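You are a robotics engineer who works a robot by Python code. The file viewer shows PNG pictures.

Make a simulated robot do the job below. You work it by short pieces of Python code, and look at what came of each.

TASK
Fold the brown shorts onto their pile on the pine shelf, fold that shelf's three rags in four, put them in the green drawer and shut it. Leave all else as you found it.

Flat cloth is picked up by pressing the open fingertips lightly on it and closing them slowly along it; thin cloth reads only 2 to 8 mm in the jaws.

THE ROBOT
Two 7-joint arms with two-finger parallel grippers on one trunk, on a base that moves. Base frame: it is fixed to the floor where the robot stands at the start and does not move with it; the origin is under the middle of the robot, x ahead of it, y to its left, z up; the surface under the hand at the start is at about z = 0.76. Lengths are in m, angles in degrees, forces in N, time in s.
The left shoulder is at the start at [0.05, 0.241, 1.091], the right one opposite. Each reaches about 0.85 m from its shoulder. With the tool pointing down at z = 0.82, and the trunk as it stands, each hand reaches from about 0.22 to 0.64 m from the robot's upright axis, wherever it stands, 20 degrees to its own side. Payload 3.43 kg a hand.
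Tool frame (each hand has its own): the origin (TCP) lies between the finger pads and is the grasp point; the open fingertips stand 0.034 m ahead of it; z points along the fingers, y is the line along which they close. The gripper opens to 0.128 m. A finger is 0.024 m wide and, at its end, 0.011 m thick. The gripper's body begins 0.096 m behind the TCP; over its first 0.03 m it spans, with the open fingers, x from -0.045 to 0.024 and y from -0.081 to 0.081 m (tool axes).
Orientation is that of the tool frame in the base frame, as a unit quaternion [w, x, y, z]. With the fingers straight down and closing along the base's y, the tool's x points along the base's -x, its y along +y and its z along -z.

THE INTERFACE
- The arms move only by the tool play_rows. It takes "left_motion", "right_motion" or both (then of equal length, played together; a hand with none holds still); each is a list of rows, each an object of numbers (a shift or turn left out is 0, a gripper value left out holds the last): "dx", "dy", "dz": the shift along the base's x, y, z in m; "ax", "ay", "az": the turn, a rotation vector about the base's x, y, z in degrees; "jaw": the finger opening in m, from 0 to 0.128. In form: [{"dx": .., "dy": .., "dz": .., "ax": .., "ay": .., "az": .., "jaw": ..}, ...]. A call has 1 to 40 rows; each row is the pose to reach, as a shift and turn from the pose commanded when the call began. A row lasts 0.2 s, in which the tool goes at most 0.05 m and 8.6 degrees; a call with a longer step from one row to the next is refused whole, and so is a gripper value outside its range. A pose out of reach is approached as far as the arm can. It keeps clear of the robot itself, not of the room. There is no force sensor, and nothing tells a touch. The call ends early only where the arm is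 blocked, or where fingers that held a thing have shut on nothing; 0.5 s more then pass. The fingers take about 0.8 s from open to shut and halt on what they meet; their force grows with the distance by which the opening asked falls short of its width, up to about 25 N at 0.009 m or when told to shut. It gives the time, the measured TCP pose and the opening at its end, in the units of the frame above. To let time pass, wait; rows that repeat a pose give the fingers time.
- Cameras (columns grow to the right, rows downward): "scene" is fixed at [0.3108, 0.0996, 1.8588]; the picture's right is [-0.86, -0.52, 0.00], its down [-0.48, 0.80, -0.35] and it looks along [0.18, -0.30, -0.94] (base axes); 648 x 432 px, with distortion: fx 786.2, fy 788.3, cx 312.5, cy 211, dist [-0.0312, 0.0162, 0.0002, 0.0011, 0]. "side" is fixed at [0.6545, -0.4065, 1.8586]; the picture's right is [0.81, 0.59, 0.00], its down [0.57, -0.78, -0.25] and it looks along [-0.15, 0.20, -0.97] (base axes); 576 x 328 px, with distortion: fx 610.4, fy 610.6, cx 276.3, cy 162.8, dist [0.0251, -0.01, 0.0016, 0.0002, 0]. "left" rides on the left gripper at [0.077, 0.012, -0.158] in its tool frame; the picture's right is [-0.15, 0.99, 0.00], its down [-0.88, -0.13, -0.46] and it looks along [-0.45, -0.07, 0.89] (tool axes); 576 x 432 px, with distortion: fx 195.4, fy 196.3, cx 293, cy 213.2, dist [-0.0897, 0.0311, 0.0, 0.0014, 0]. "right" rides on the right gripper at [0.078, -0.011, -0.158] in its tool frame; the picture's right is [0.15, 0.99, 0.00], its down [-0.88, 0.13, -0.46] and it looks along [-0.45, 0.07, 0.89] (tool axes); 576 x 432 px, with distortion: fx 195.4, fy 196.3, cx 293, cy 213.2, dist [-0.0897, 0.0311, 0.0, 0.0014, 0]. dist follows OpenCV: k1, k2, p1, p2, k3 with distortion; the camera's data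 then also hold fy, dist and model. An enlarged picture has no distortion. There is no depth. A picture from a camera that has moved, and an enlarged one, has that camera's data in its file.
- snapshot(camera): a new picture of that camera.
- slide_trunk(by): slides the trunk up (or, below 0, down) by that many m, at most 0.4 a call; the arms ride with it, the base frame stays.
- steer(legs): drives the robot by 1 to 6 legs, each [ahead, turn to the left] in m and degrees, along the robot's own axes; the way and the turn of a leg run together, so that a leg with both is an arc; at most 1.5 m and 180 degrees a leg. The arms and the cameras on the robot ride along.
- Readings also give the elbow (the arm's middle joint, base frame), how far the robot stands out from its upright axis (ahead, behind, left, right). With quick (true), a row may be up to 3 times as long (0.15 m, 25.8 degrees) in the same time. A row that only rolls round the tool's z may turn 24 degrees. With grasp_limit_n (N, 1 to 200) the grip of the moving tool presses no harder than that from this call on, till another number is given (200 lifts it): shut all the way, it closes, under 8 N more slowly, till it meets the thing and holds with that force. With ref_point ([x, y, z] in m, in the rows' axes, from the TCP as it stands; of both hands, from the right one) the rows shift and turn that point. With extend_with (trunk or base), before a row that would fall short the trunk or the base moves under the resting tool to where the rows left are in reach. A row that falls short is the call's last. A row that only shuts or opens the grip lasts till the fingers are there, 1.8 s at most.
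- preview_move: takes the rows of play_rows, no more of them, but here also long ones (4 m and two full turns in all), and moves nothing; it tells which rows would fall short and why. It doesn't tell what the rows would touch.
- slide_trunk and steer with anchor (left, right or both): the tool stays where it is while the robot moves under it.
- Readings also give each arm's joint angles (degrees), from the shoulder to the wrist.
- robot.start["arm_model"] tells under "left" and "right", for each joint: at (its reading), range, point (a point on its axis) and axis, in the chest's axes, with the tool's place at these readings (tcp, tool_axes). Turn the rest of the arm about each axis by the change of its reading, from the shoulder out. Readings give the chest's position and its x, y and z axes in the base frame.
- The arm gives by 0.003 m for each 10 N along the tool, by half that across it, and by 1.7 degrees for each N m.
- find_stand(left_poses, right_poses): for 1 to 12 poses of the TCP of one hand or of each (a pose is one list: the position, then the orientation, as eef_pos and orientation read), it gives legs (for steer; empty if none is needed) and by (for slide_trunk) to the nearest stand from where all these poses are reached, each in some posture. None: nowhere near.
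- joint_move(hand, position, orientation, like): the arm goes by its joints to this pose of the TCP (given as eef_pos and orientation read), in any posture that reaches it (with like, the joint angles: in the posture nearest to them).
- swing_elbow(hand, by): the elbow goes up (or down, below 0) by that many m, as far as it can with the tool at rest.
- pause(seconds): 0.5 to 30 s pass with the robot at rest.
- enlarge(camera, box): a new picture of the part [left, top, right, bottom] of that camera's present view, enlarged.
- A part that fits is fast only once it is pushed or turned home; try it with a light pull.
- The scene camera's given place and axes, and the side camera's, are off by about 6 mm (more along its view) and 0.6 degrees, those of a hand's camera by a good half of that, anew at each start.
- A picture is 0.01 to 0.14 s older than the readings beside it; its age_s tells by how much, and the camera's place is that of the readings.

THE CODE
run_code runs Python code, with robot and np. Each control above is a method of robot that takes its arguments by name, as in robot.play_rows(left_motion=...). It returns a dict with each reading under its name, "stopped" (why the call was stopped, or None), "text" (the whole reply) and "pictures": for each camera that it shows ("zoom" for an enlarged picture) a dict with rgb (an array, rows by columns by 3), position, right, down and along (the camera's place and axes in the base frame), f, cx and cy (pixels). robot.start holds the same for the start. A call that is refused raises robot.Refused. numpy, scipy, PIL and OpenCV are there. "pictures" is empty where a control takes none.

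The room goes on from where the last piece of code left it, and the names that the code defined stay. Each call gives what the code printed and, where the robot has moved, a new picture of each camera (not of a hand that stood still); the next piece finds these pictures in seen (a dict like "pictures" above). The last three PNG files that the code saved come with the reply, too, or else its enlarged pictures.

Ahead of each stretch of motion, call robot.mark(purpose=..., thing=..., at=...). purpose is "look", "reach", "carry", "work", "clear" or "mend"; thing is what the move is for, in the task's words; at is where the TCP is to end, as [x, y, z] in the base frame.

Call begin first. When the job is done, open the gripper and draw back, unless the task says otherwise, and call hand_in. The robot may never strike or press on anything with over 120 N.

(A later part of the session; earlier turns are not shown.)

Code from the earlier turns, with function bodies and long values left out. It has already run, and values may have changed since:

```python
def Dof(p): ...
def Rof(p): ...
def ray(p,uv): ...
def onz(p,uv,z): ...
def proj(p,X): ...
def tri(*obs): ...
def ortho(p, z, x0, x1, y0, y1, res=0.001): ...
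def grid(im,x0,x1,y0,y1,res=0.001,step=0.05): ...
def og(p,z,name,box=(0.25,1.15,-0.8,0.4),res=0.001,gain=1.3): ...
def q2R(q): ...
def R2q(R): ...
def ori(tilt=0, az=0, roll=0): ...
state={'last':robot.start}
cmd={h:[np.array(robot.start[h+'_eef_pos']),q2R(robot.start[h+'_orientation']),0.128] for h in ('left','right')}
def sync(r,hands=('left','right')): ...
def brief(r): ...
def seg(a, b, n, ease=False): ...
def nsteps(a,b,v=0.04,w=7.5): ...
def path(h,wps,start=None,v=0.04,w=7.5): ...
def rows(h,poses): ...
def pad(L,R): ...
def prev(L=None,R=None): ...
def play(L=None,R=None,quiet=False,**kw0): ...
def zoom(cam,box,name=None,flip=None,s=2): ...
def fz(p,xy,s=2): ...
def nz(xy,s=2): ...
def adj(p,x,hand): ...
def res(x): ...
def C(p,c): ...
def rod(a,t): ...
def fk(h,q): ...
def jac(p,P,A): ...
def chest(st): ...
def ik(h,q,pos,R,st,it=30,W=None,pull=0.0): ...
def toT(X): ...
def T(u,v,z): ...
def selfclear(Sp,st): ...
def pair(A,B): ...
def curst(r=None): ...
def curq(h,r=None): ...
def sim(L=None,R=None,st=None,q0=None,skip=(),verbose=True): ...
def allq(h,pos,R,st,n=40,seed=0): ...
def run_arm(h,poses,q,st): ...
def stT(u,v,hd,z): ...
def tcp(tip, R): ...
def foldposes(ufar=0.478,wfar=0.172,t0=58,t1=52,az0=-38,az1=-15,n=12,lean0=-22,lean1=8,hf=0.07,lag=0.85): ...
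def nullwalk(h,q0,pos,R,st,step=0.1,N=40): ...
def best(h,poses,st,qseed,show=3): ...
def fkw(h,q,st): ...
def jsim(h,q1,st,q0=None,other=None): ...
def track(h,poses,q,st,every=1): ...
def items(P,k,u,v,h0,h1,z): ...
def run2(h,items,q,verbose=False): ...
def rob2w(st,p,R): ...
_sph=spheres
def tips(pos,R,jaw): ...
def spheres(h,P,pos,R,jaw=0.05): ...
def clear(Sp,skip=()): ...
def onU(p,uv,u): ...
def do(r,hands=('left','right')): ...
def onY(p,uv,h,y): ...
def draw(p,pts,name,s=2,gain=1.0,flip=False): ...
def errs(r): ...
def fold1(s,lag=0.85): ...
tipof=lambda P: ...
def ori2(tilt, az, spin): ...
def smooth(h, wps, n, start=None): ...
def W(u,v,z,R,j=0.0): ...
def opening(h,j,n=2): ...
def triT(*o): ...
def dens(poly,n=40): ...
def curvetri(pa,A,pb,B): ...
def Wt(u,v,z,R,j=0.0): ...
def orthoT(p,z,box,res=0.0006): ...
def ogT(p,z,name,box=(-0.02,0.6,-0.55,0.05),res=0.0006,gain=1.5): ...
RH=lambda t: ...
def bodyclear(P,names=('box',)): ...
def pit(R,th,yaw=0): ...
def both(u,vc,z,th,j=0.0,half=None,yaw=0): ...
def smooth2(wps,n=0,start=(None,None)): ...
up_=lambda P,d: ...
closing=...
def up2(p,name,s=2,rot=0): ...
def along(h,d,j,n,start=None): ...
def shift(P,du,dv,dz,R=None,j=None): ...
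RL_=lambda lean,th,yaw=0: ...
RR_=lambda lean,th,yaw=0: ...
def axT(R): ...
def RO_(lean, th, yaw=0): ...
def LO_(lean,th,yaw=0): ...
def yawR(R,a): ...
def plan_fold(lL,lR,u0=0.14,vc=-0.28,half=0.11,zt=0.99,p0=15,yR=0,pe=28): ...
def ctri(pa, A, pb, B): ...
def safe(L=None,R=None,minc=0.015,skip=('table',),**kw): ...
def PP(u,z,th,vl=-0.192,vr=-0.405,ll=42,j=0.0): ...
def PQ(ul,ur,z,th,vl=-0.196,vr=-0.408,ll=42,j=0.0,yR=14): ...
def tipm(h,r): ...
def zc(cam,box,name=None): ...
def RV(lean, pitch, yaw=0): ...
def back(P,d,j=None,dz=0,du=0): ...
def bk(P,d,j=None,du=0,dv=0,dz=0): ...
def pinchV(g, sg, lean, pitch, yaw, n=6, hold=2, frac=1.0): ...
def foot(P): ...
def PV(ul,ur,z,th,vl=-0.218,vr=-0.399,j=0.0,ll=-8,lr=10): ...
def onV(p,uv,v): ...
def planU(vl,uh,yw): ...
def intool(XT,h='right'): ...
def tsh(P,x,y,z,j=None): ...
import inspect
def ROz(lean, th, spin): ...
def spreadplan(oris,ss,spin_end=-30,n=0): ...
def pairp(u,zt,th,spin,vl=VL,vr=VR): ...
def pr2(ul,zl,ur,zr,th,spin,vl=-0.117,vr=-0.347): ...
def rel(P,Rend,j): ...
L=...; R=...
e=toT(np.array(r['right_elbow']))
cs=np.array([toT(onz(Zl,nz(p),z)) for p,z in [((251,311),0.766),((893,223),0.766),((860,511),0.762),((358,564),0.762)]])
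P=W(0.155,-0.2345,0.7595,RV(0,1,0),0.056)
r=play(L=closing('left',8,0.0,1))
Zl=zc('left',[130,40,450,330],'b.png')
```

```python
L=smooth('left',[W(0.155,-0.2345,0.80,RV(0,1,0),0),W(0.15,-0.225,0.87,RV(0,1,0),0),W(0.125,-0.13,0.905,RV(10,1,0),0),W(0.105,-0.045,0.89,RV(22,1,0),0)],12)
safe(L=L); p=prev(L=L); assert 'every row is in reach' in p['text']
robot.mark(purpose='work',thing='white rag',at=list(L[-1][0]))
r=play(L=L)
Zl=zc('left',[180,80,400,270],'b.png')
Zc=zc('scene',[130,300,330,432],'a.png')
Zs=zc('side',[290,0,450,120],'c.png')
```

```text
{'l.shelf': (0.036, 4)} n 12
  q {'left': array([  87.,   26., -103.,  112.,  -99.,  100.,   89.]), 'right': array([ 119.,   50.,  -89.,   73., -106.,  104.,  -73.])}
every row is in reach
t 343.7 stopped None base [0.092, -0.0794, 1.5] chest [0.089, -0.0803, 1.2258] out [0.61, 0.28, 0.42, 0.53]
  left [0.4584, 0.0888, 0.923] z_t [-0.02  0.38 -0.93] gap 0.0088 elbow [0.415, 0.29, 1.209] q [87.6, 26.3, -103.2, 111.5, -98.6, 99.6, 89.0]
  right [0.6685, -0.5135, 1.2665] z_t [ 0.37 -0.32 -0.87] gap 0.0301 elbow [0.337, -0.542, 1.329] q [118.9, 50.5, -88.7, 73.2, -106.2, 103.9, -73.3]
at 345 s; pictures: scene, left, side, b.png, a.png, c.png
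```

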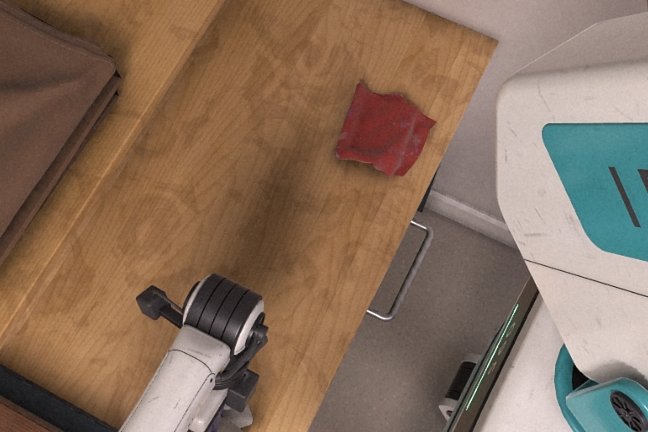

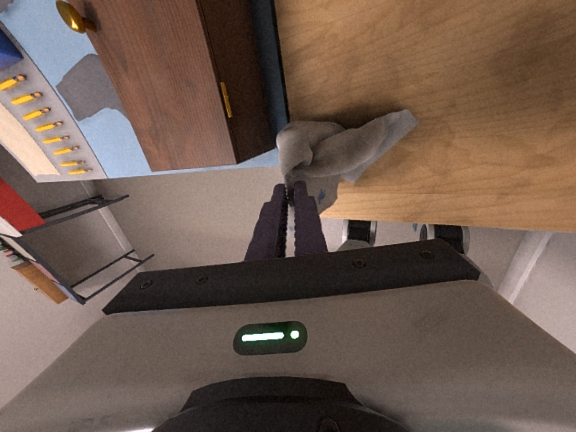

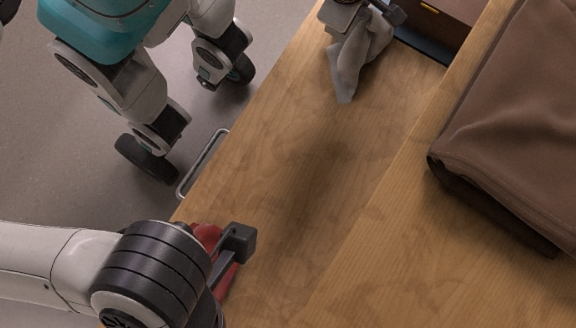

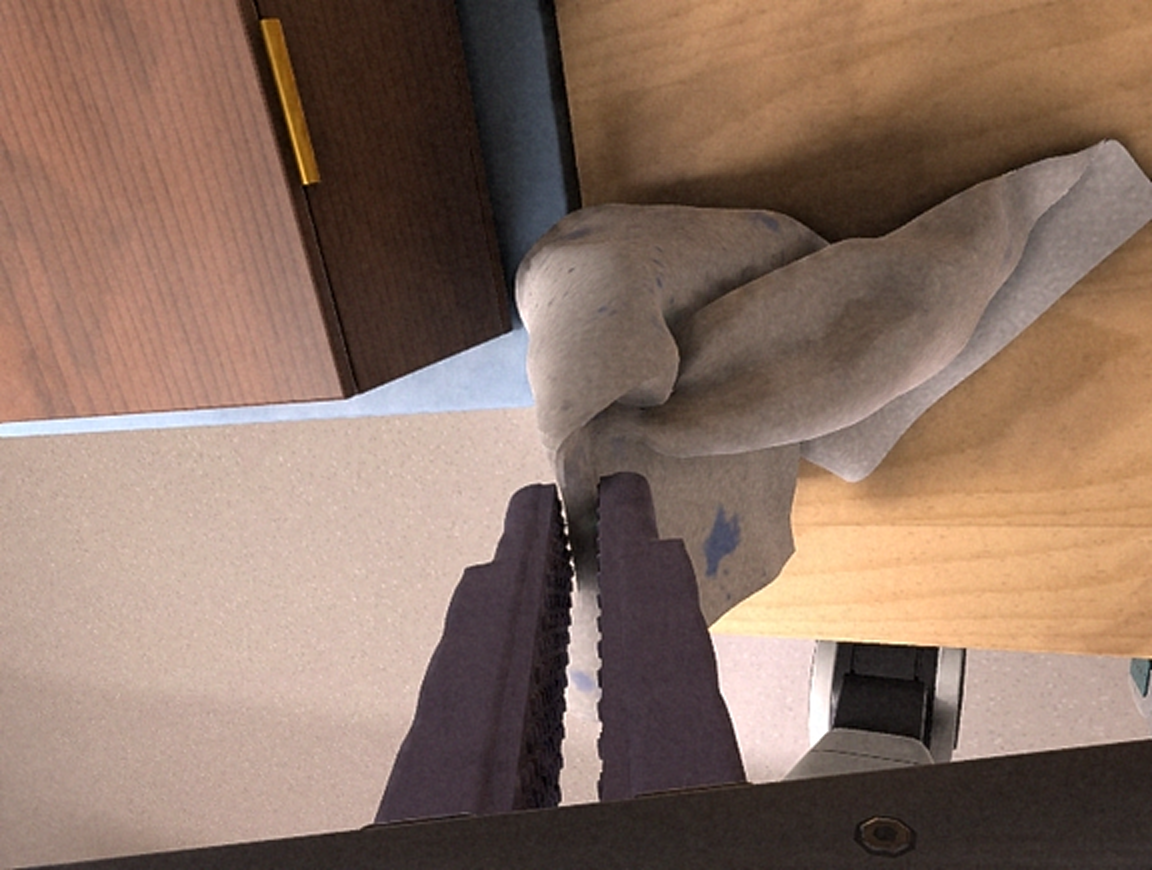

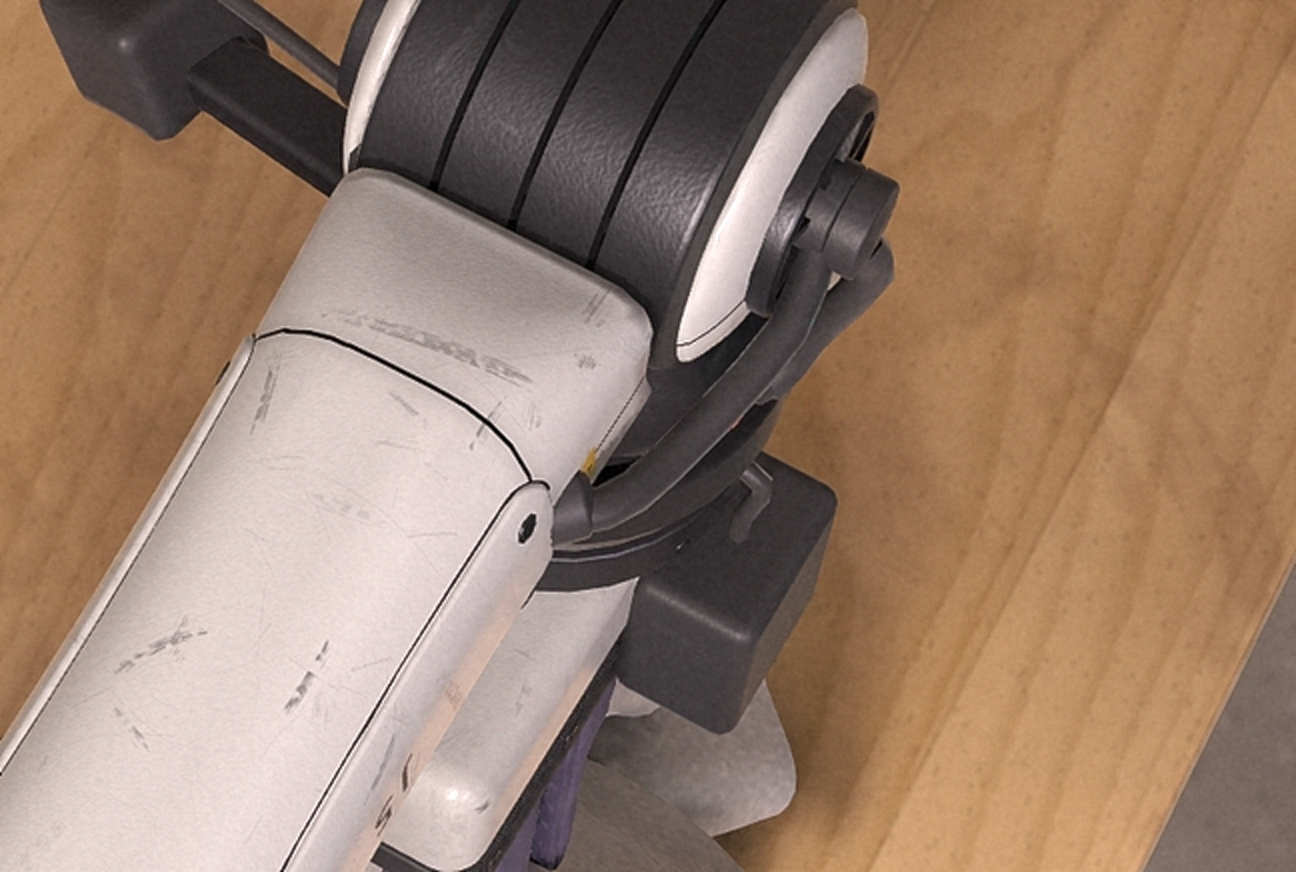

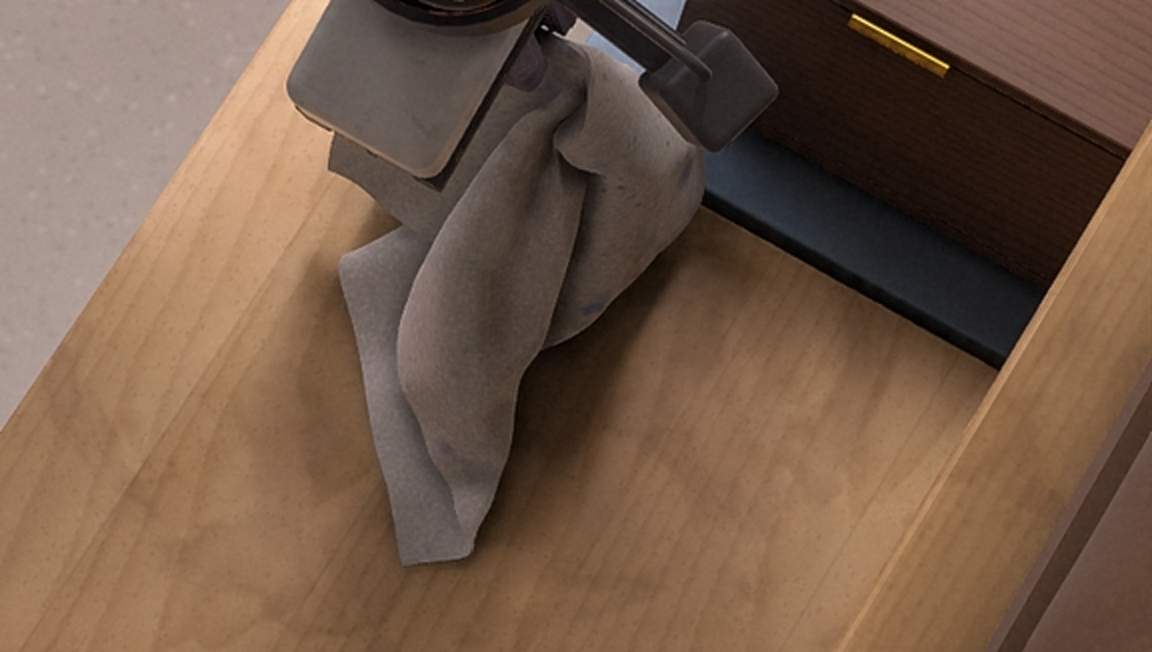

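```python
Zl=zc('left',[255,85,435,225],'b.png')
Zc=zc('scene',[195,370,285,432],'a.png')
Zs=zc('side',[310,0,420,110],'c.png')
print(Zl['rgb'].shape,Zs['rgb'].shape)
```

```text
(435, 576, 3) (326, 576, 3)
at 345 s; pictures: b.png, a.png, c.png
```

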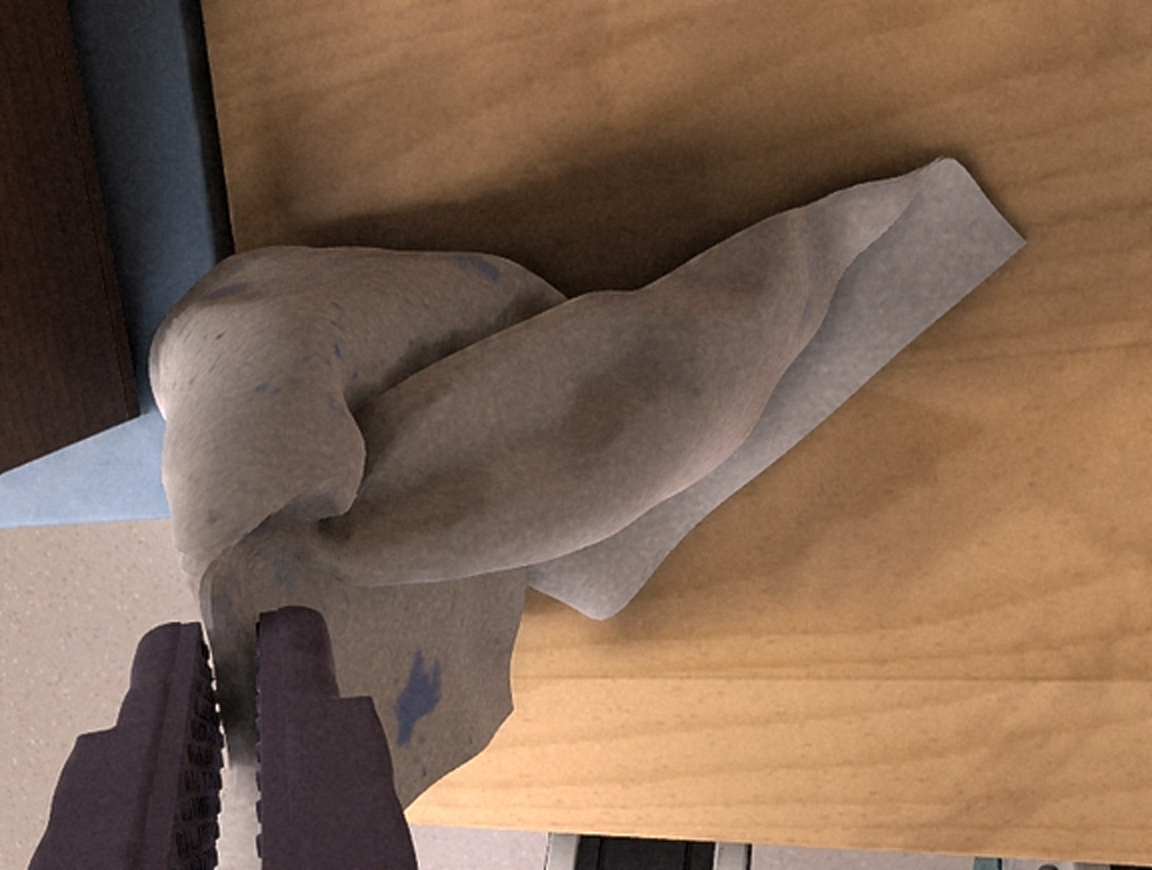

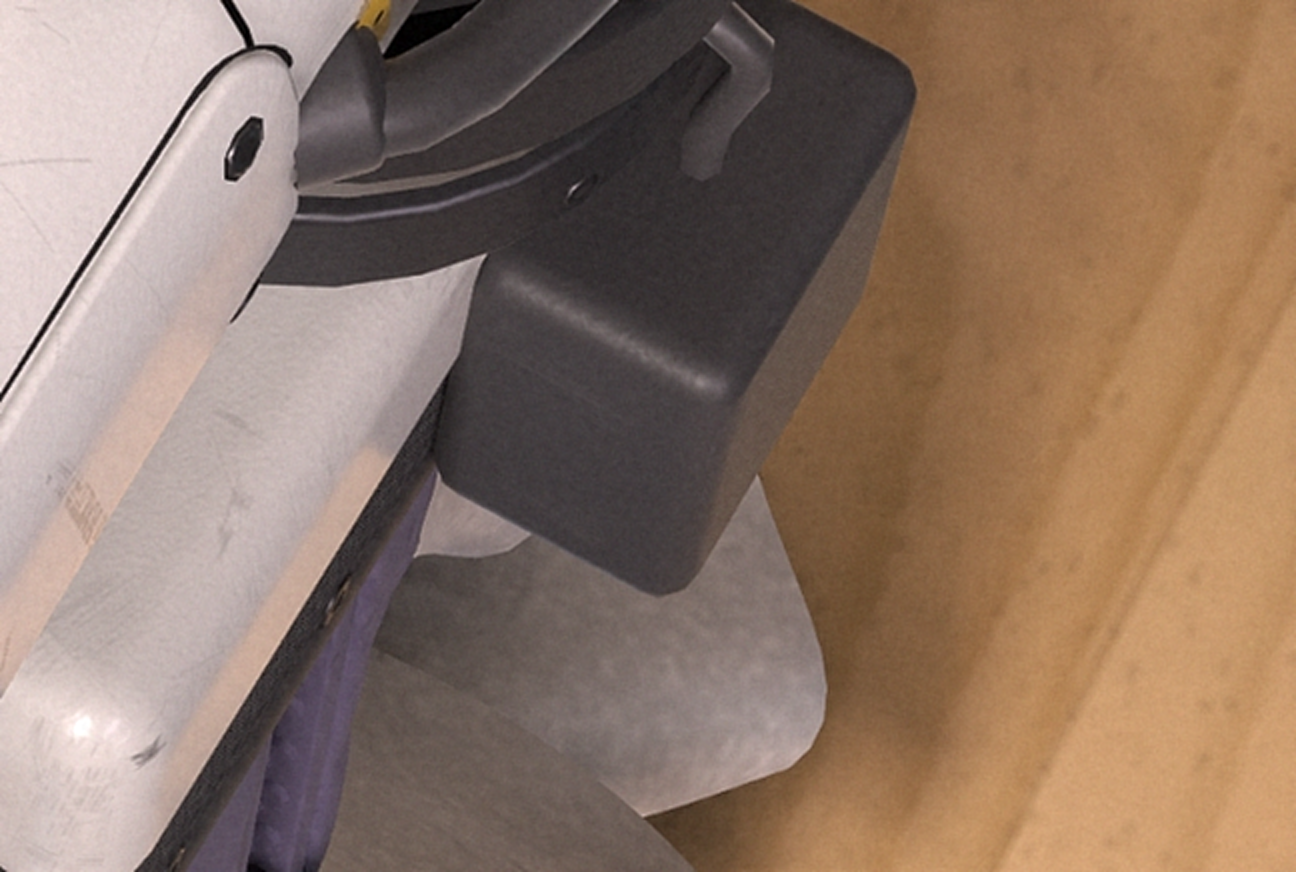

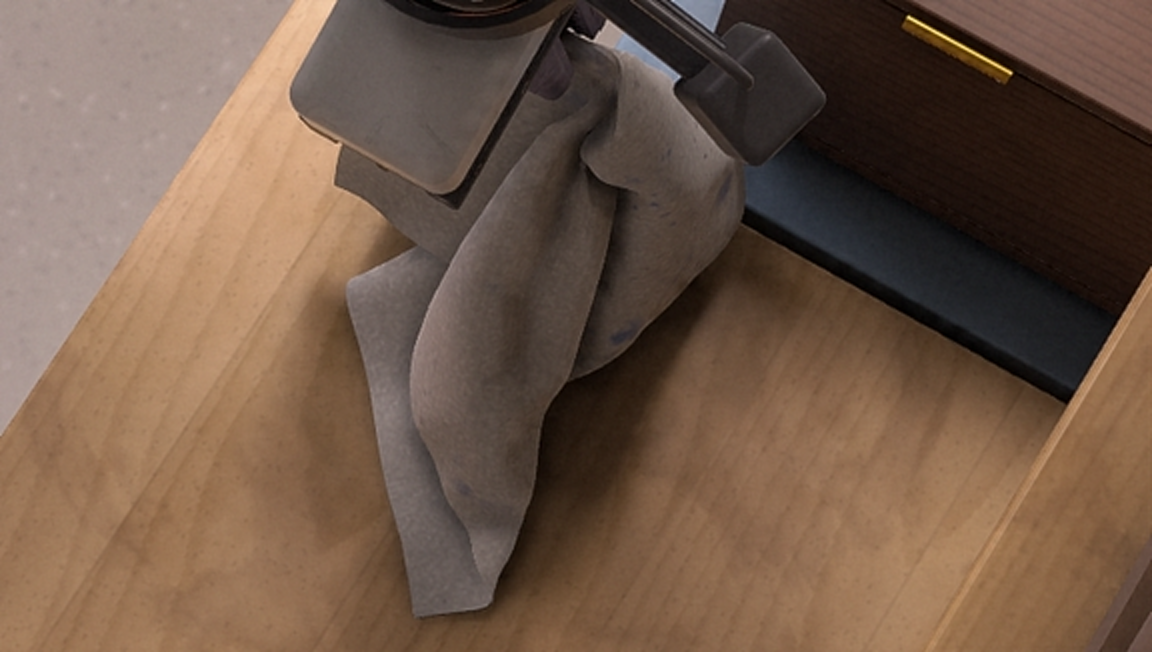

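```python
for n,a,b in [('trail corner',(1026,241),(414,617)),('tip2',(945,158),(490,604)),('knee',(605,619),(348,285)),('corner B',(513,710),(335,184)),('blue',(480,267),(625,337)),('blue2',(225,292),(725,185)),('notch',(322,525),(583,150))]:
    print(n,triT((Zl,nz(a)),(Zs,nz(b))))
```

```text
trail corner (array([ 0.1512, -0.1761,  0.7683]), array([0.0041, 0.0041]))
tip2 (array([ 0.1692, -0.1599,  0.7706]), array([0.0036, 0.0036]))
knee (array([ 0.073 , -0.0909,  0.7693]), array([0.0031, 0.0031]))
corner B (array([ 0.0523, -0.0678,  0.7809]), array([0.0025, 0.0025]))
blue (array([ 0.1628, -0.0721,  0.8025]), array([0.0033, 0.0033]))
blue2 (array([ 0.1684, -0.0391,  0.8604]), array([0.0027, 0.0027]))
notch (array([ 0.1212, -0.0421,  0.8377]), array([0.0004, 0.0004]))
at 345 s; pictures: none, as the robot has not moved
```

```python
Z1=zc('left',[262,160,322,220],'b.png')
Z2=zc('side',[345,0,385,35],'c.png')
Z3=zc('scene',[325,70,445,190],'a.png')
```

```text
at 345 s; pictures: b.png, c.png, a.png
```

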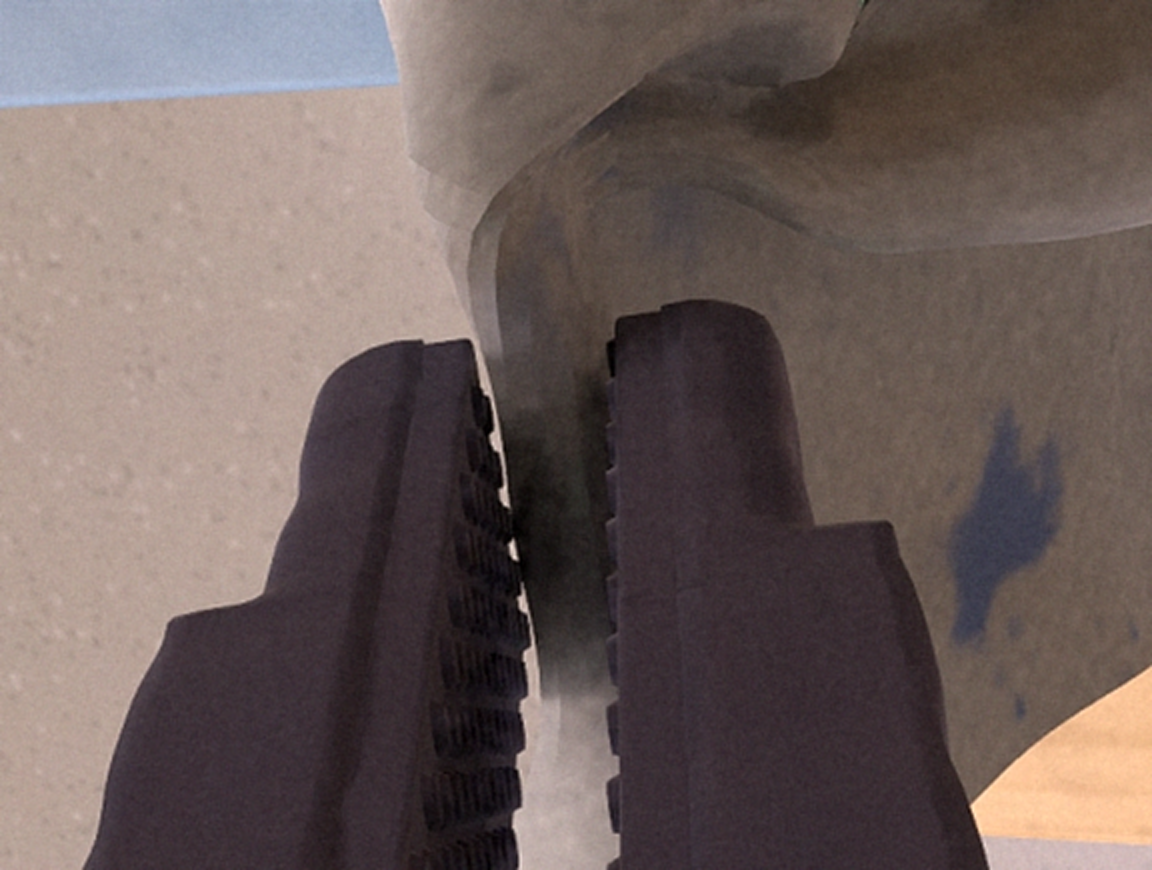

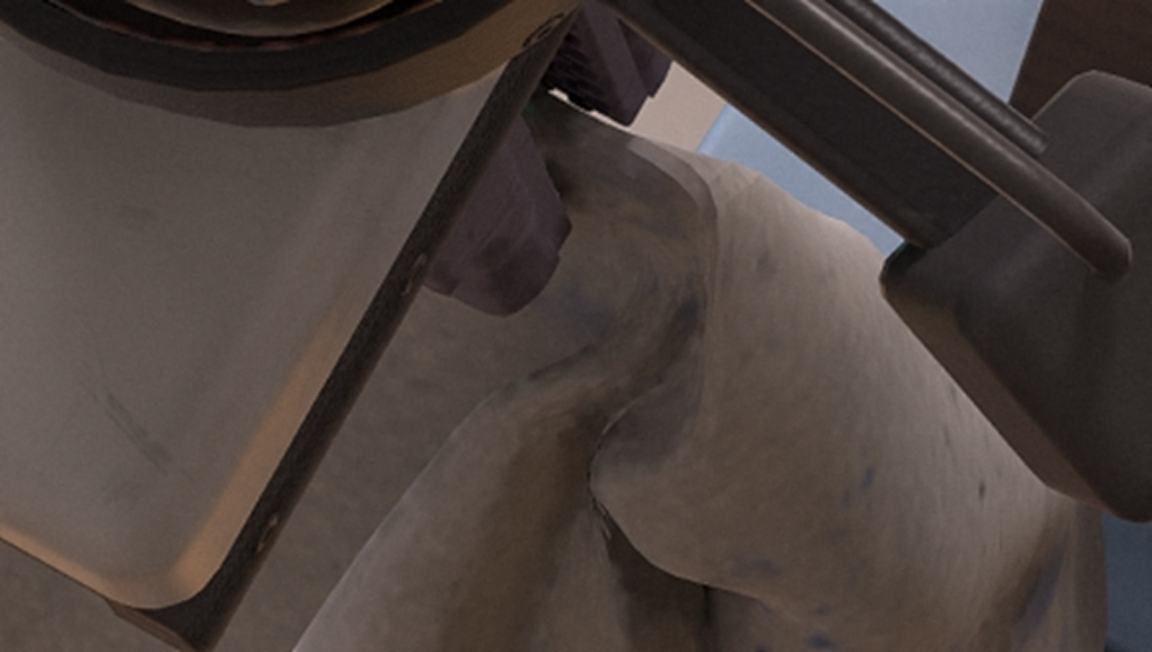

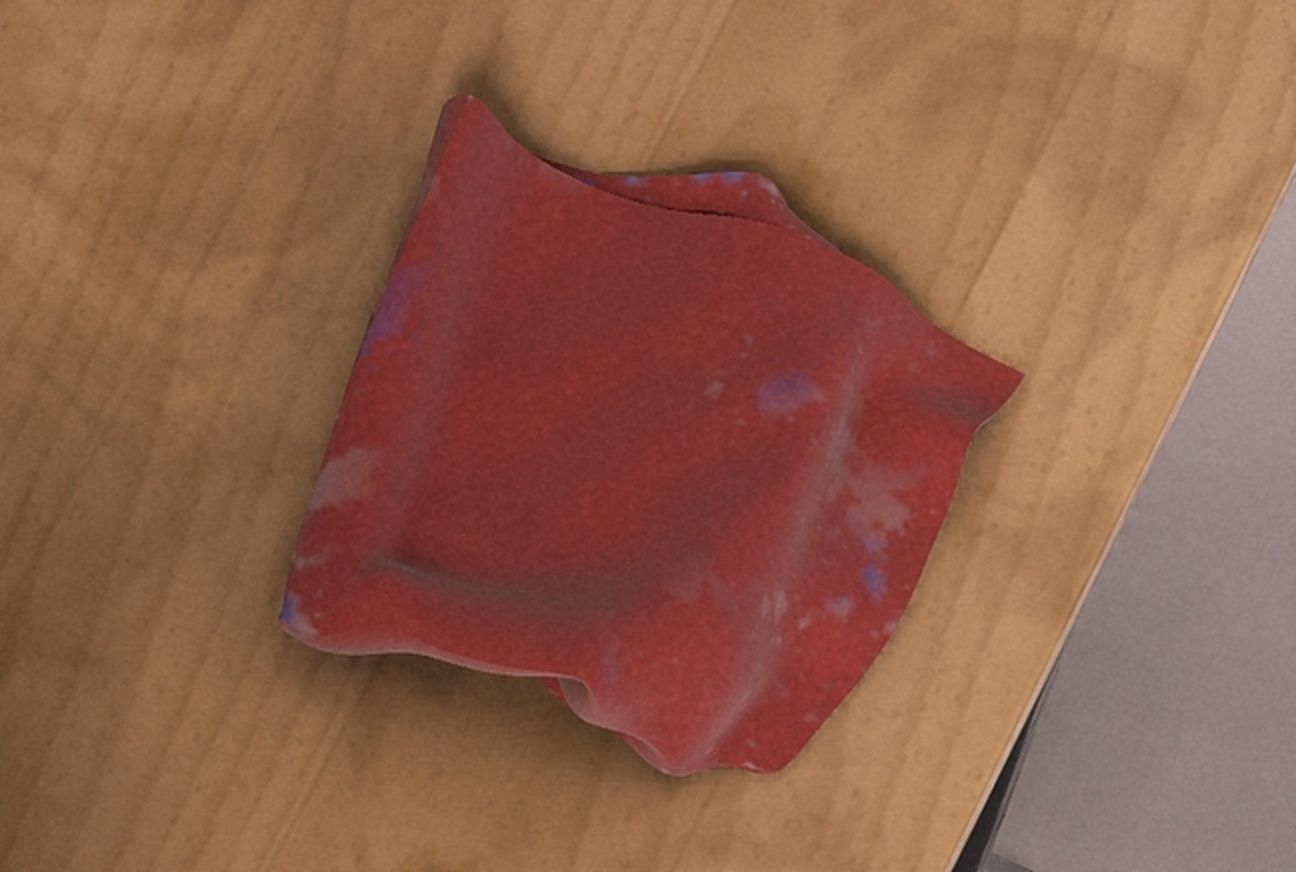

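```python
L=smooth('left',[W(0.11,-0.10,0.96,RV(10,3,0),0),W(0.12,-0.19,1.02,RV(0,5,0),0)],8)
safe(L=L); p=prev(L=L); assert 'every row is in reach' in p['text']
robot.mark(purpose='mend',thing='white rag',at=list(L[-1][0]))
r=play(L=L)
Zl=zc('left',[220,110,380,250],'b.png')
Zc=zc('scene',[170,220,370,400],'a.png')
Zs=zc('side',[240,0,420,150],'c.png')
```

```text
{} n 8
  q {'left': array([ 96.,  19., -85., 108., -87.,  95.,  91.]), 'right': array([ 119.,   50.,  -89.,   73., -106.,  104.,  -73.])}
every row is in reach
t 347.5 stopped None base [0.092, -0.0794, 1.5] chest [0.089, -0.0803, 1.2262] out [0.61, 0.28, 0.38, 0.53]
  left [0.48, -0.0425, 1.0551] z_t [ 0.08  0.01 -1.  ] gap 0.0088 elbow [0.427, 0.254, 1.264] q [96.9, 19.3, -85.4, 107.6, -86.5, 94.7, 91.4]
  right [0.6685, -0.5134, 1.2665] z_t [ 0.37 -0.32 -0.87] gap 0.0301 elbow [0.337, -0.542, 1.329] q [118.9, 50.5, -88.7, 73.3, -106.2, 103.9, -73.2]
at 349 s; pictures: scene, left, side, b.png, a.png, c.png
```

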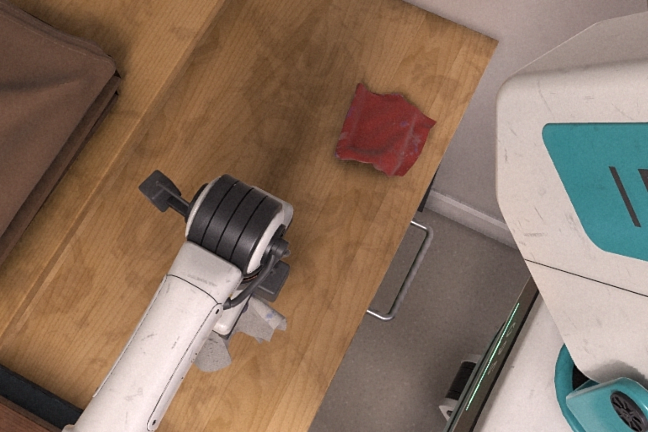

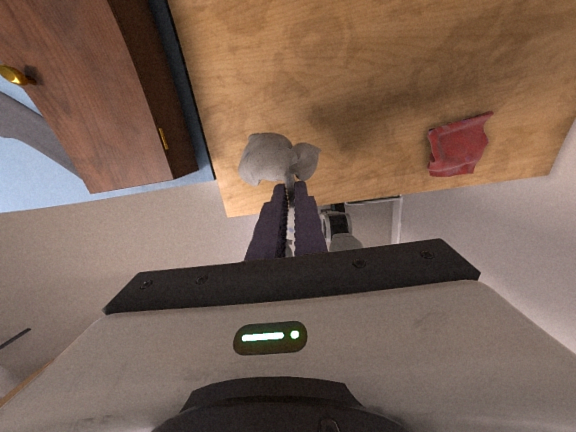

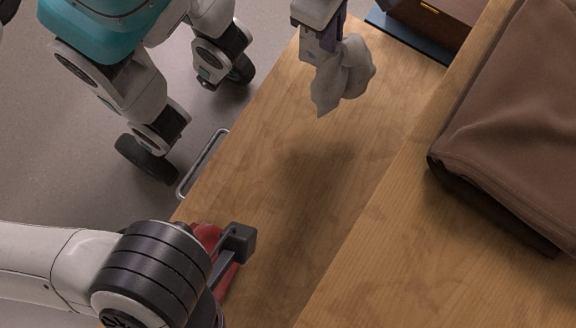

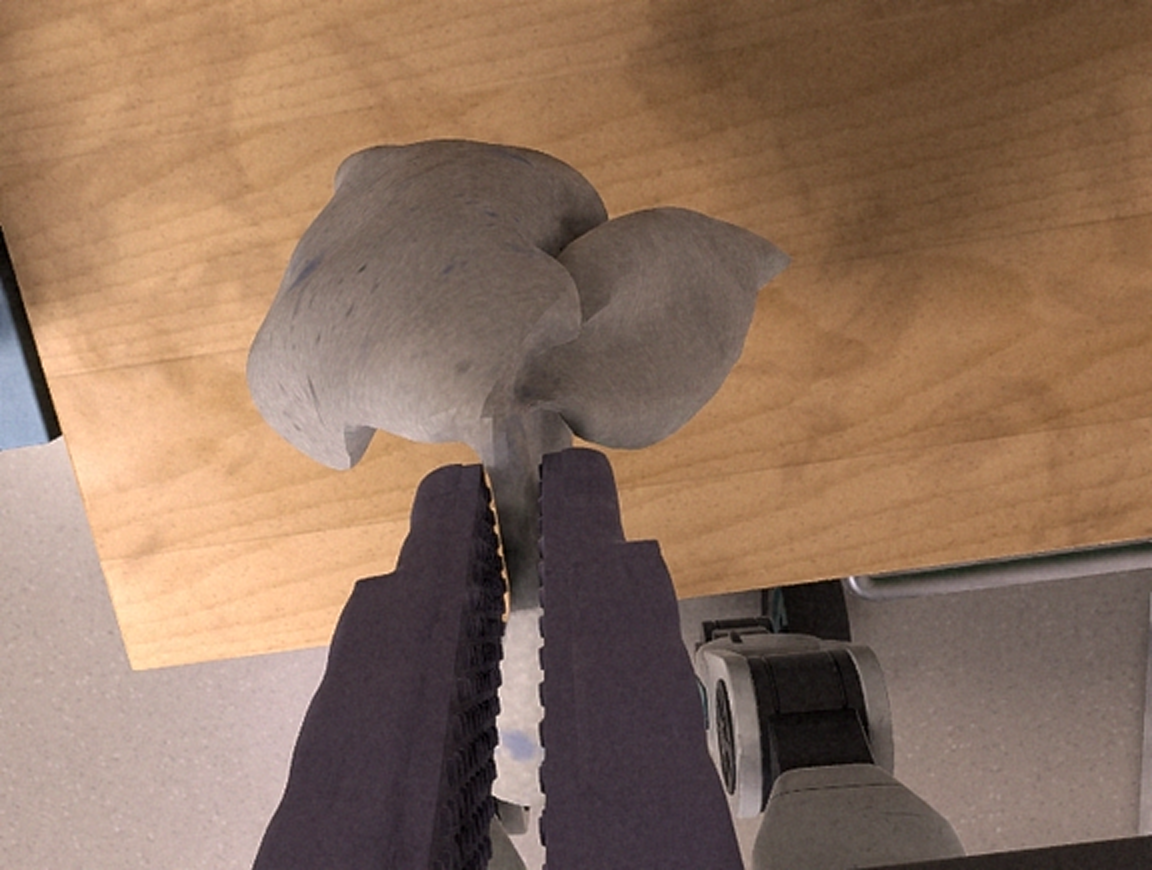

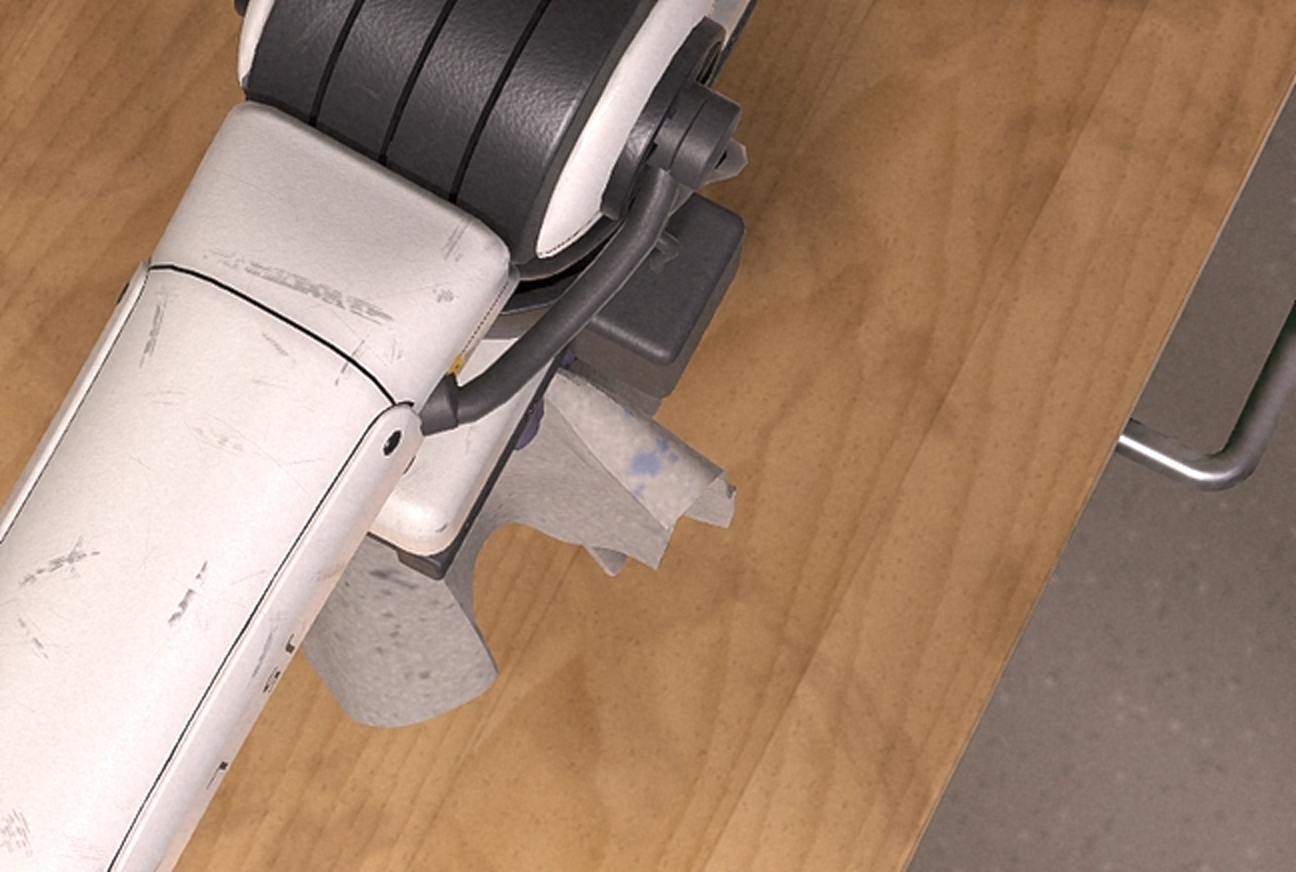

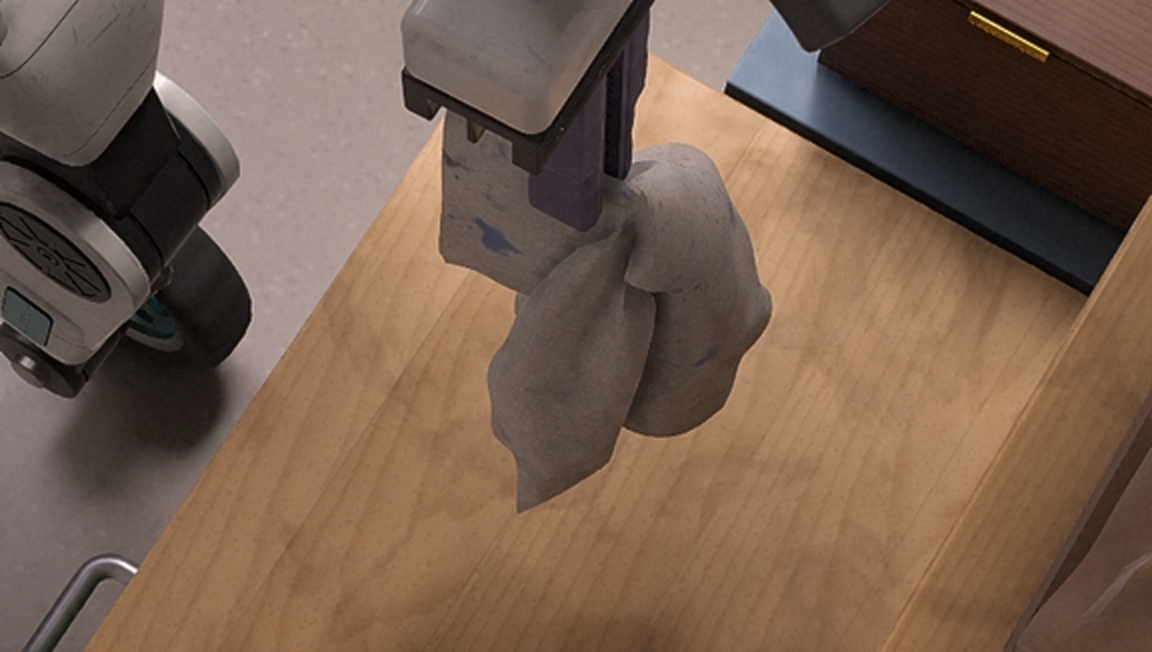

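```python
Zc=zc('scene',[230,285,310,355],'a.png')
Zs=zc('side',[280,5,350,65],'c.png')
Zl=zc('left',[265,215,320,280],'b.png')
```

```text
at 352 s; pictures: a.png, c.png, b.png
```

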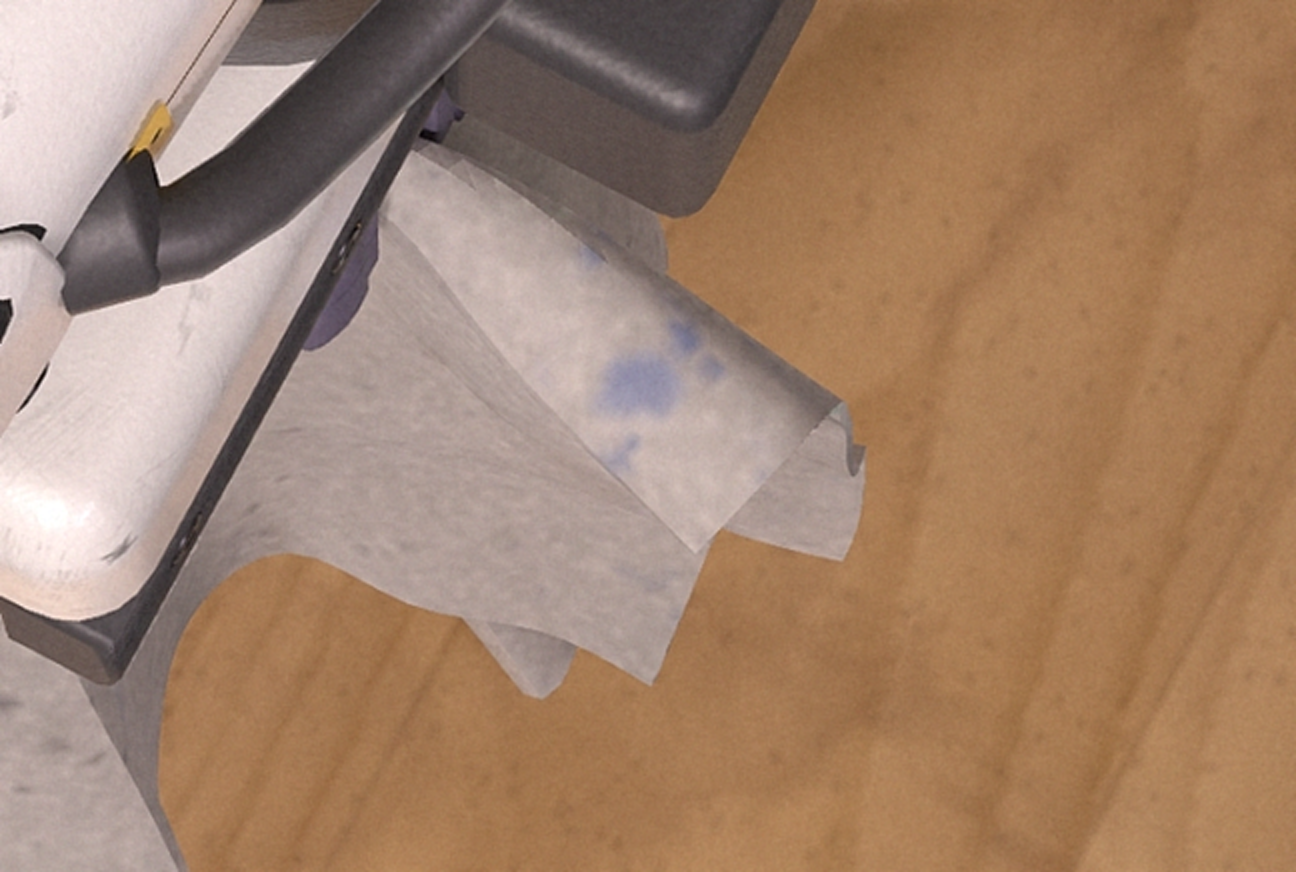

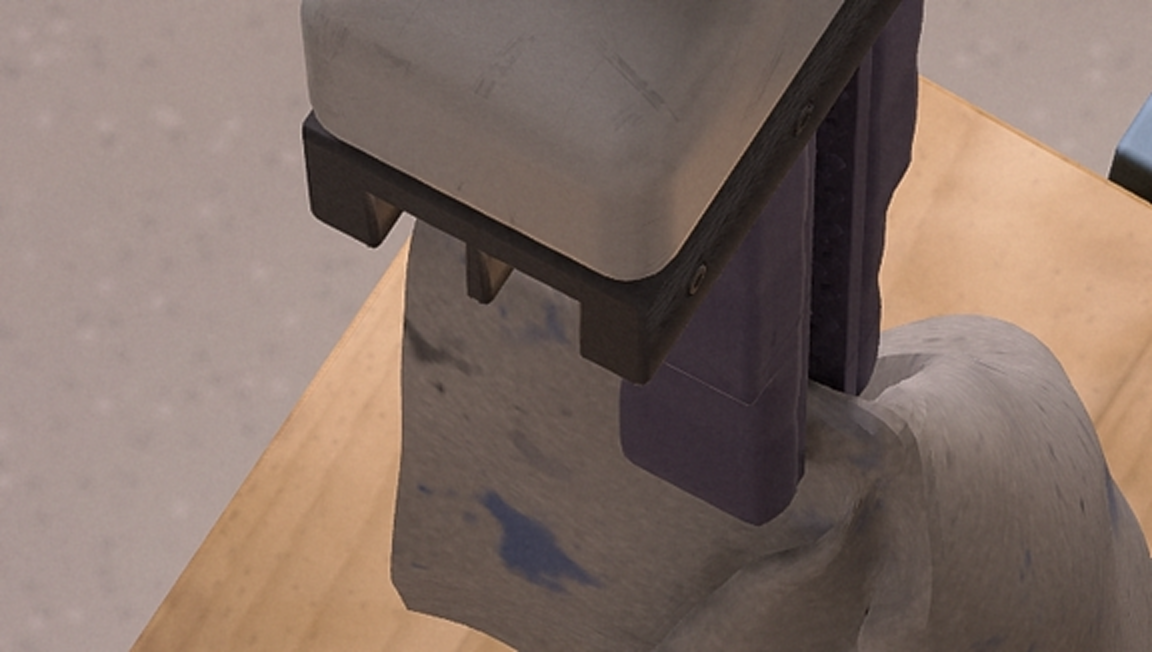

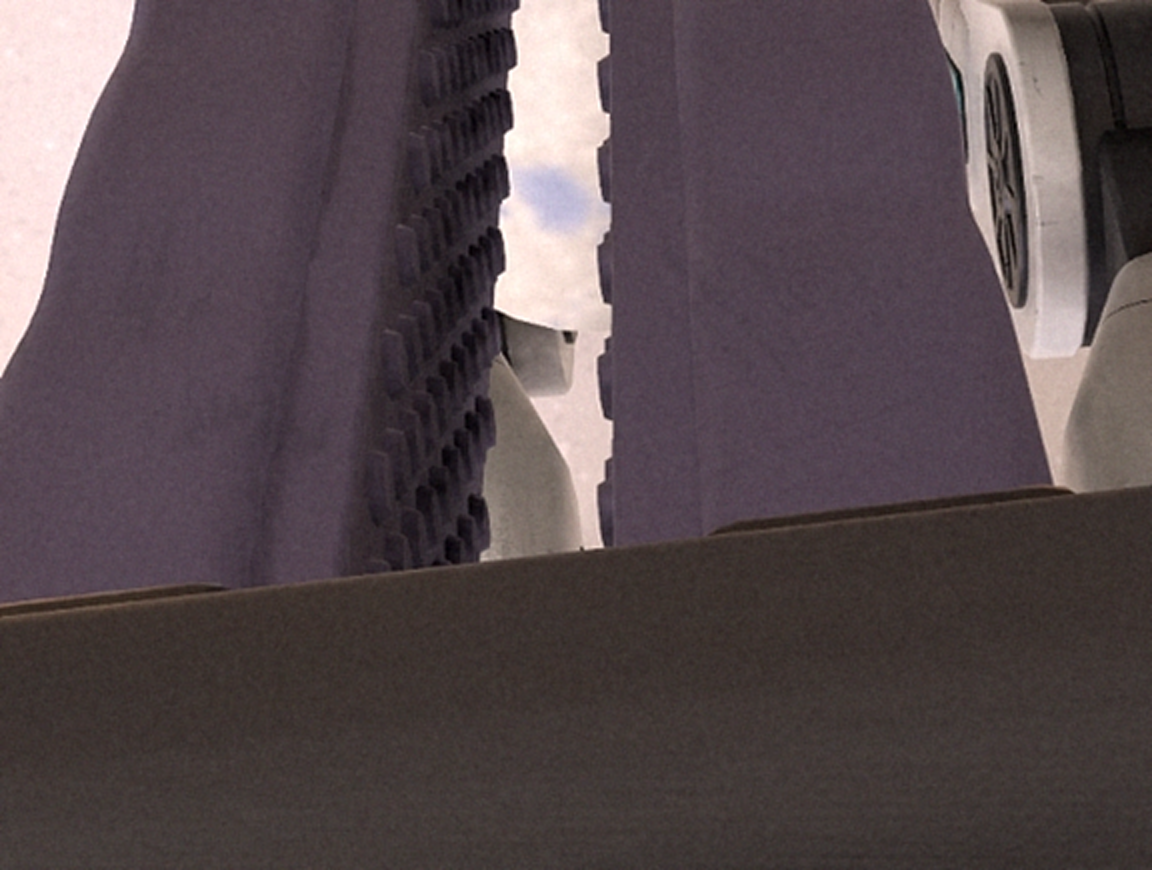

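```python
print(axT(LO_(0,5,0)), axT(RR_(90,0,-10)))
print(triT((Zc,nz((843,560))),(Zs,nz((406,608)))))
for VLt,yaw in ((-0.12,-10),(-0.10,-15),(-0.14,-15)):
    LP=W(0.14,VLt,1.075,LO_(0,5,yaw),0)
    RP=W(0.14+0.14*np.sin(np.radians(yaw)),VLt-0.14,0.965,RR_(92,0,yaw),0.04)
    R=smooth('right',[W(0.28,-0.57,1.24,RR_(-12,18,0),0.035),W(0.21,-0.43,1.18,RR_(10,12,0),0.04),W(0.16,VLt-0.21,1.06,RR_(50,5,yaw/2),0.04),RP],0)
    L=smooth('left',[LP],len(R)-6)
    print(VLt,yaw); sim(L=L,R=R); prev(L=L,R=R)
```

```text
[[-0.    1.   -0.  ]
 [ 1.    0.    0.09]
 [ 0.09 -0.   -1.  ]] [[ 0.    0.    1.  ]
 [ 0.98 -0.17  0.  ]
 [ 0.17  0.98 -0.  ]]
(array([ 0.0707, -0.1967,  0.9156]), array([0.0009, 0.0009]))
-0.12 -10
{'r.lim': (6.104, 3), 'r.wallR': (0.001, 15)} n 21
  q {'left': array([103.,  32., -83., 109., -79.,  97., 161.]), 'right': array([  25.,   55.,  -58.,  101.,  -16.,   45., -118.])}
every row is in reach
-0.1 -15
{'r.lim': (6.109, 3), 'r.wallR': (0.003, 15)} n 21
  q {'left': array([103.,  36., -83., 111., -79.,  98., 155.]), 'right': array([  15.,   54.,  -51.,  109.,  -21.,   36., -117.])}
every row is in reach
-0.14 -15
{'r.lim': (6.101, 3), 'r.wallR': (-0.009, 16)} n 21
  q {'left': array([103.,  29., -83., 107., -80.,  97., 158.]), 'right': array([  21.,   62.,  -59.,  107.,   -7.,   41., -127.])}
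every row is in reach
at 352 s; pictures: scene, side
```

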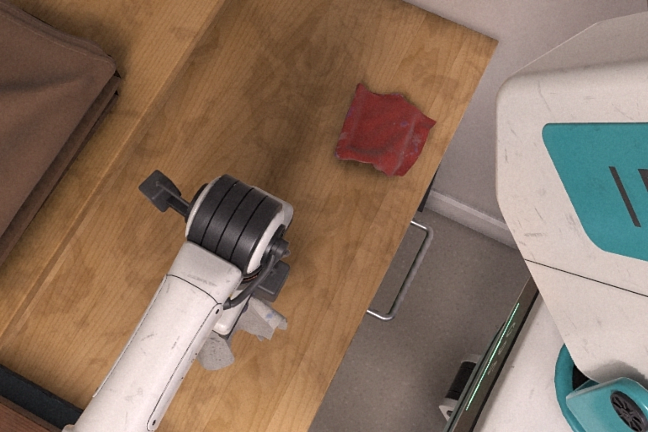

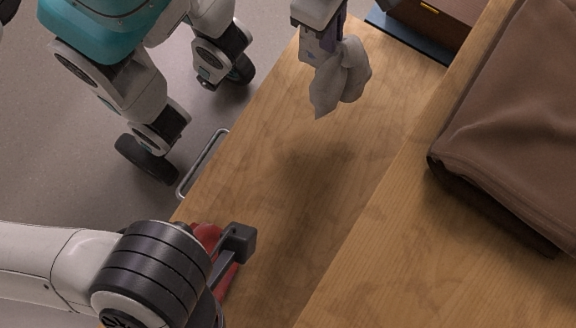

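```python
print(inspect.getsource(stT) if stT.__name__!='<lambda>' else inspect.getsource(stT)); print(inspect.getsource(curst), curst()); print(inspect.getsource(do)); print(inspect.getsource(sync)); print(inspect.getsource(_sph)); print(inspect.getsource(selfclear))
```

```text
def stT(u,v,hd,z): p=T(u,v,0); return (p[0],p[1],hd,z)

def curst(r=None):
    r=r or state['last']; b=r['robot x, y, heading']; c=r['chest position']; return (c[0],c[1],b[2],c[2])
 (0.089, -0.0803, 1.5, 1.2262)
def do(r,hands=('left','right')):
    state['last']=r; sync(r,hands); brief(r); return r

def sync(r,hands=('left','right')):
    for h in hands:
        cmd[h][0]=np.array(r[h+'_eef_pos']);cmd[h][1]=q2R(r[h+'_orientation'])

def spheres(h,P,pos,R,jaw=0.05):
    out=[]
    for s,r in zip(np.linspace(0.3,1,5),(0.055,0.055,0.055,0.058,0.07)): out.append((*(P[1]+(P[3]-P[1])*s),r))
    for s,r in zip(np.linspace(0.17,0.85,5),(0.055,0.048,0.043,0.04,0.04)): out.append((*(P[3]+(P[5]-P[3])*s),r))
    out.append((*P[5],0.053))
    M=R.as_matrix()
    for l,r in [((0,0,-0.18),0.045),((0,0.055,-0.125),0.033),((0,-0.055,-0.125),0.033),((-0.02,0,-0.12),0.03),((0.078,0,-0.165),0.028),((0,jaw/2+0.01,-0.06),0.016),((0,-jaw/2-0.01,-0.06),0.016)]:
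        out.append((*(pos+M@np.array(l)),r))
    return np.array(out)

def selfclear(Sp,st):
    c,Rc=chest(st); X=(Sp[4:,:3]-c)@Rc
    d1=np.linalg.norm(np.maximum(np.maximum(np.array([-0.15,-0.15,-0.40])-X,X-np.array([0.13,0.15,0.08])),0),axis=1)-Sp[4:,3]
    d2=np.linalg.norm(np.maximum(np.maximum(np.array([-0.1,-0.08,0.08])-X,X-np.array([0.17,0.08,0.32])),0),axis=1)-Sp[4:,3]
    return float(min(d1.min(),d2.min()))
at 352 s; pictures: none, as the robot has not moved
```

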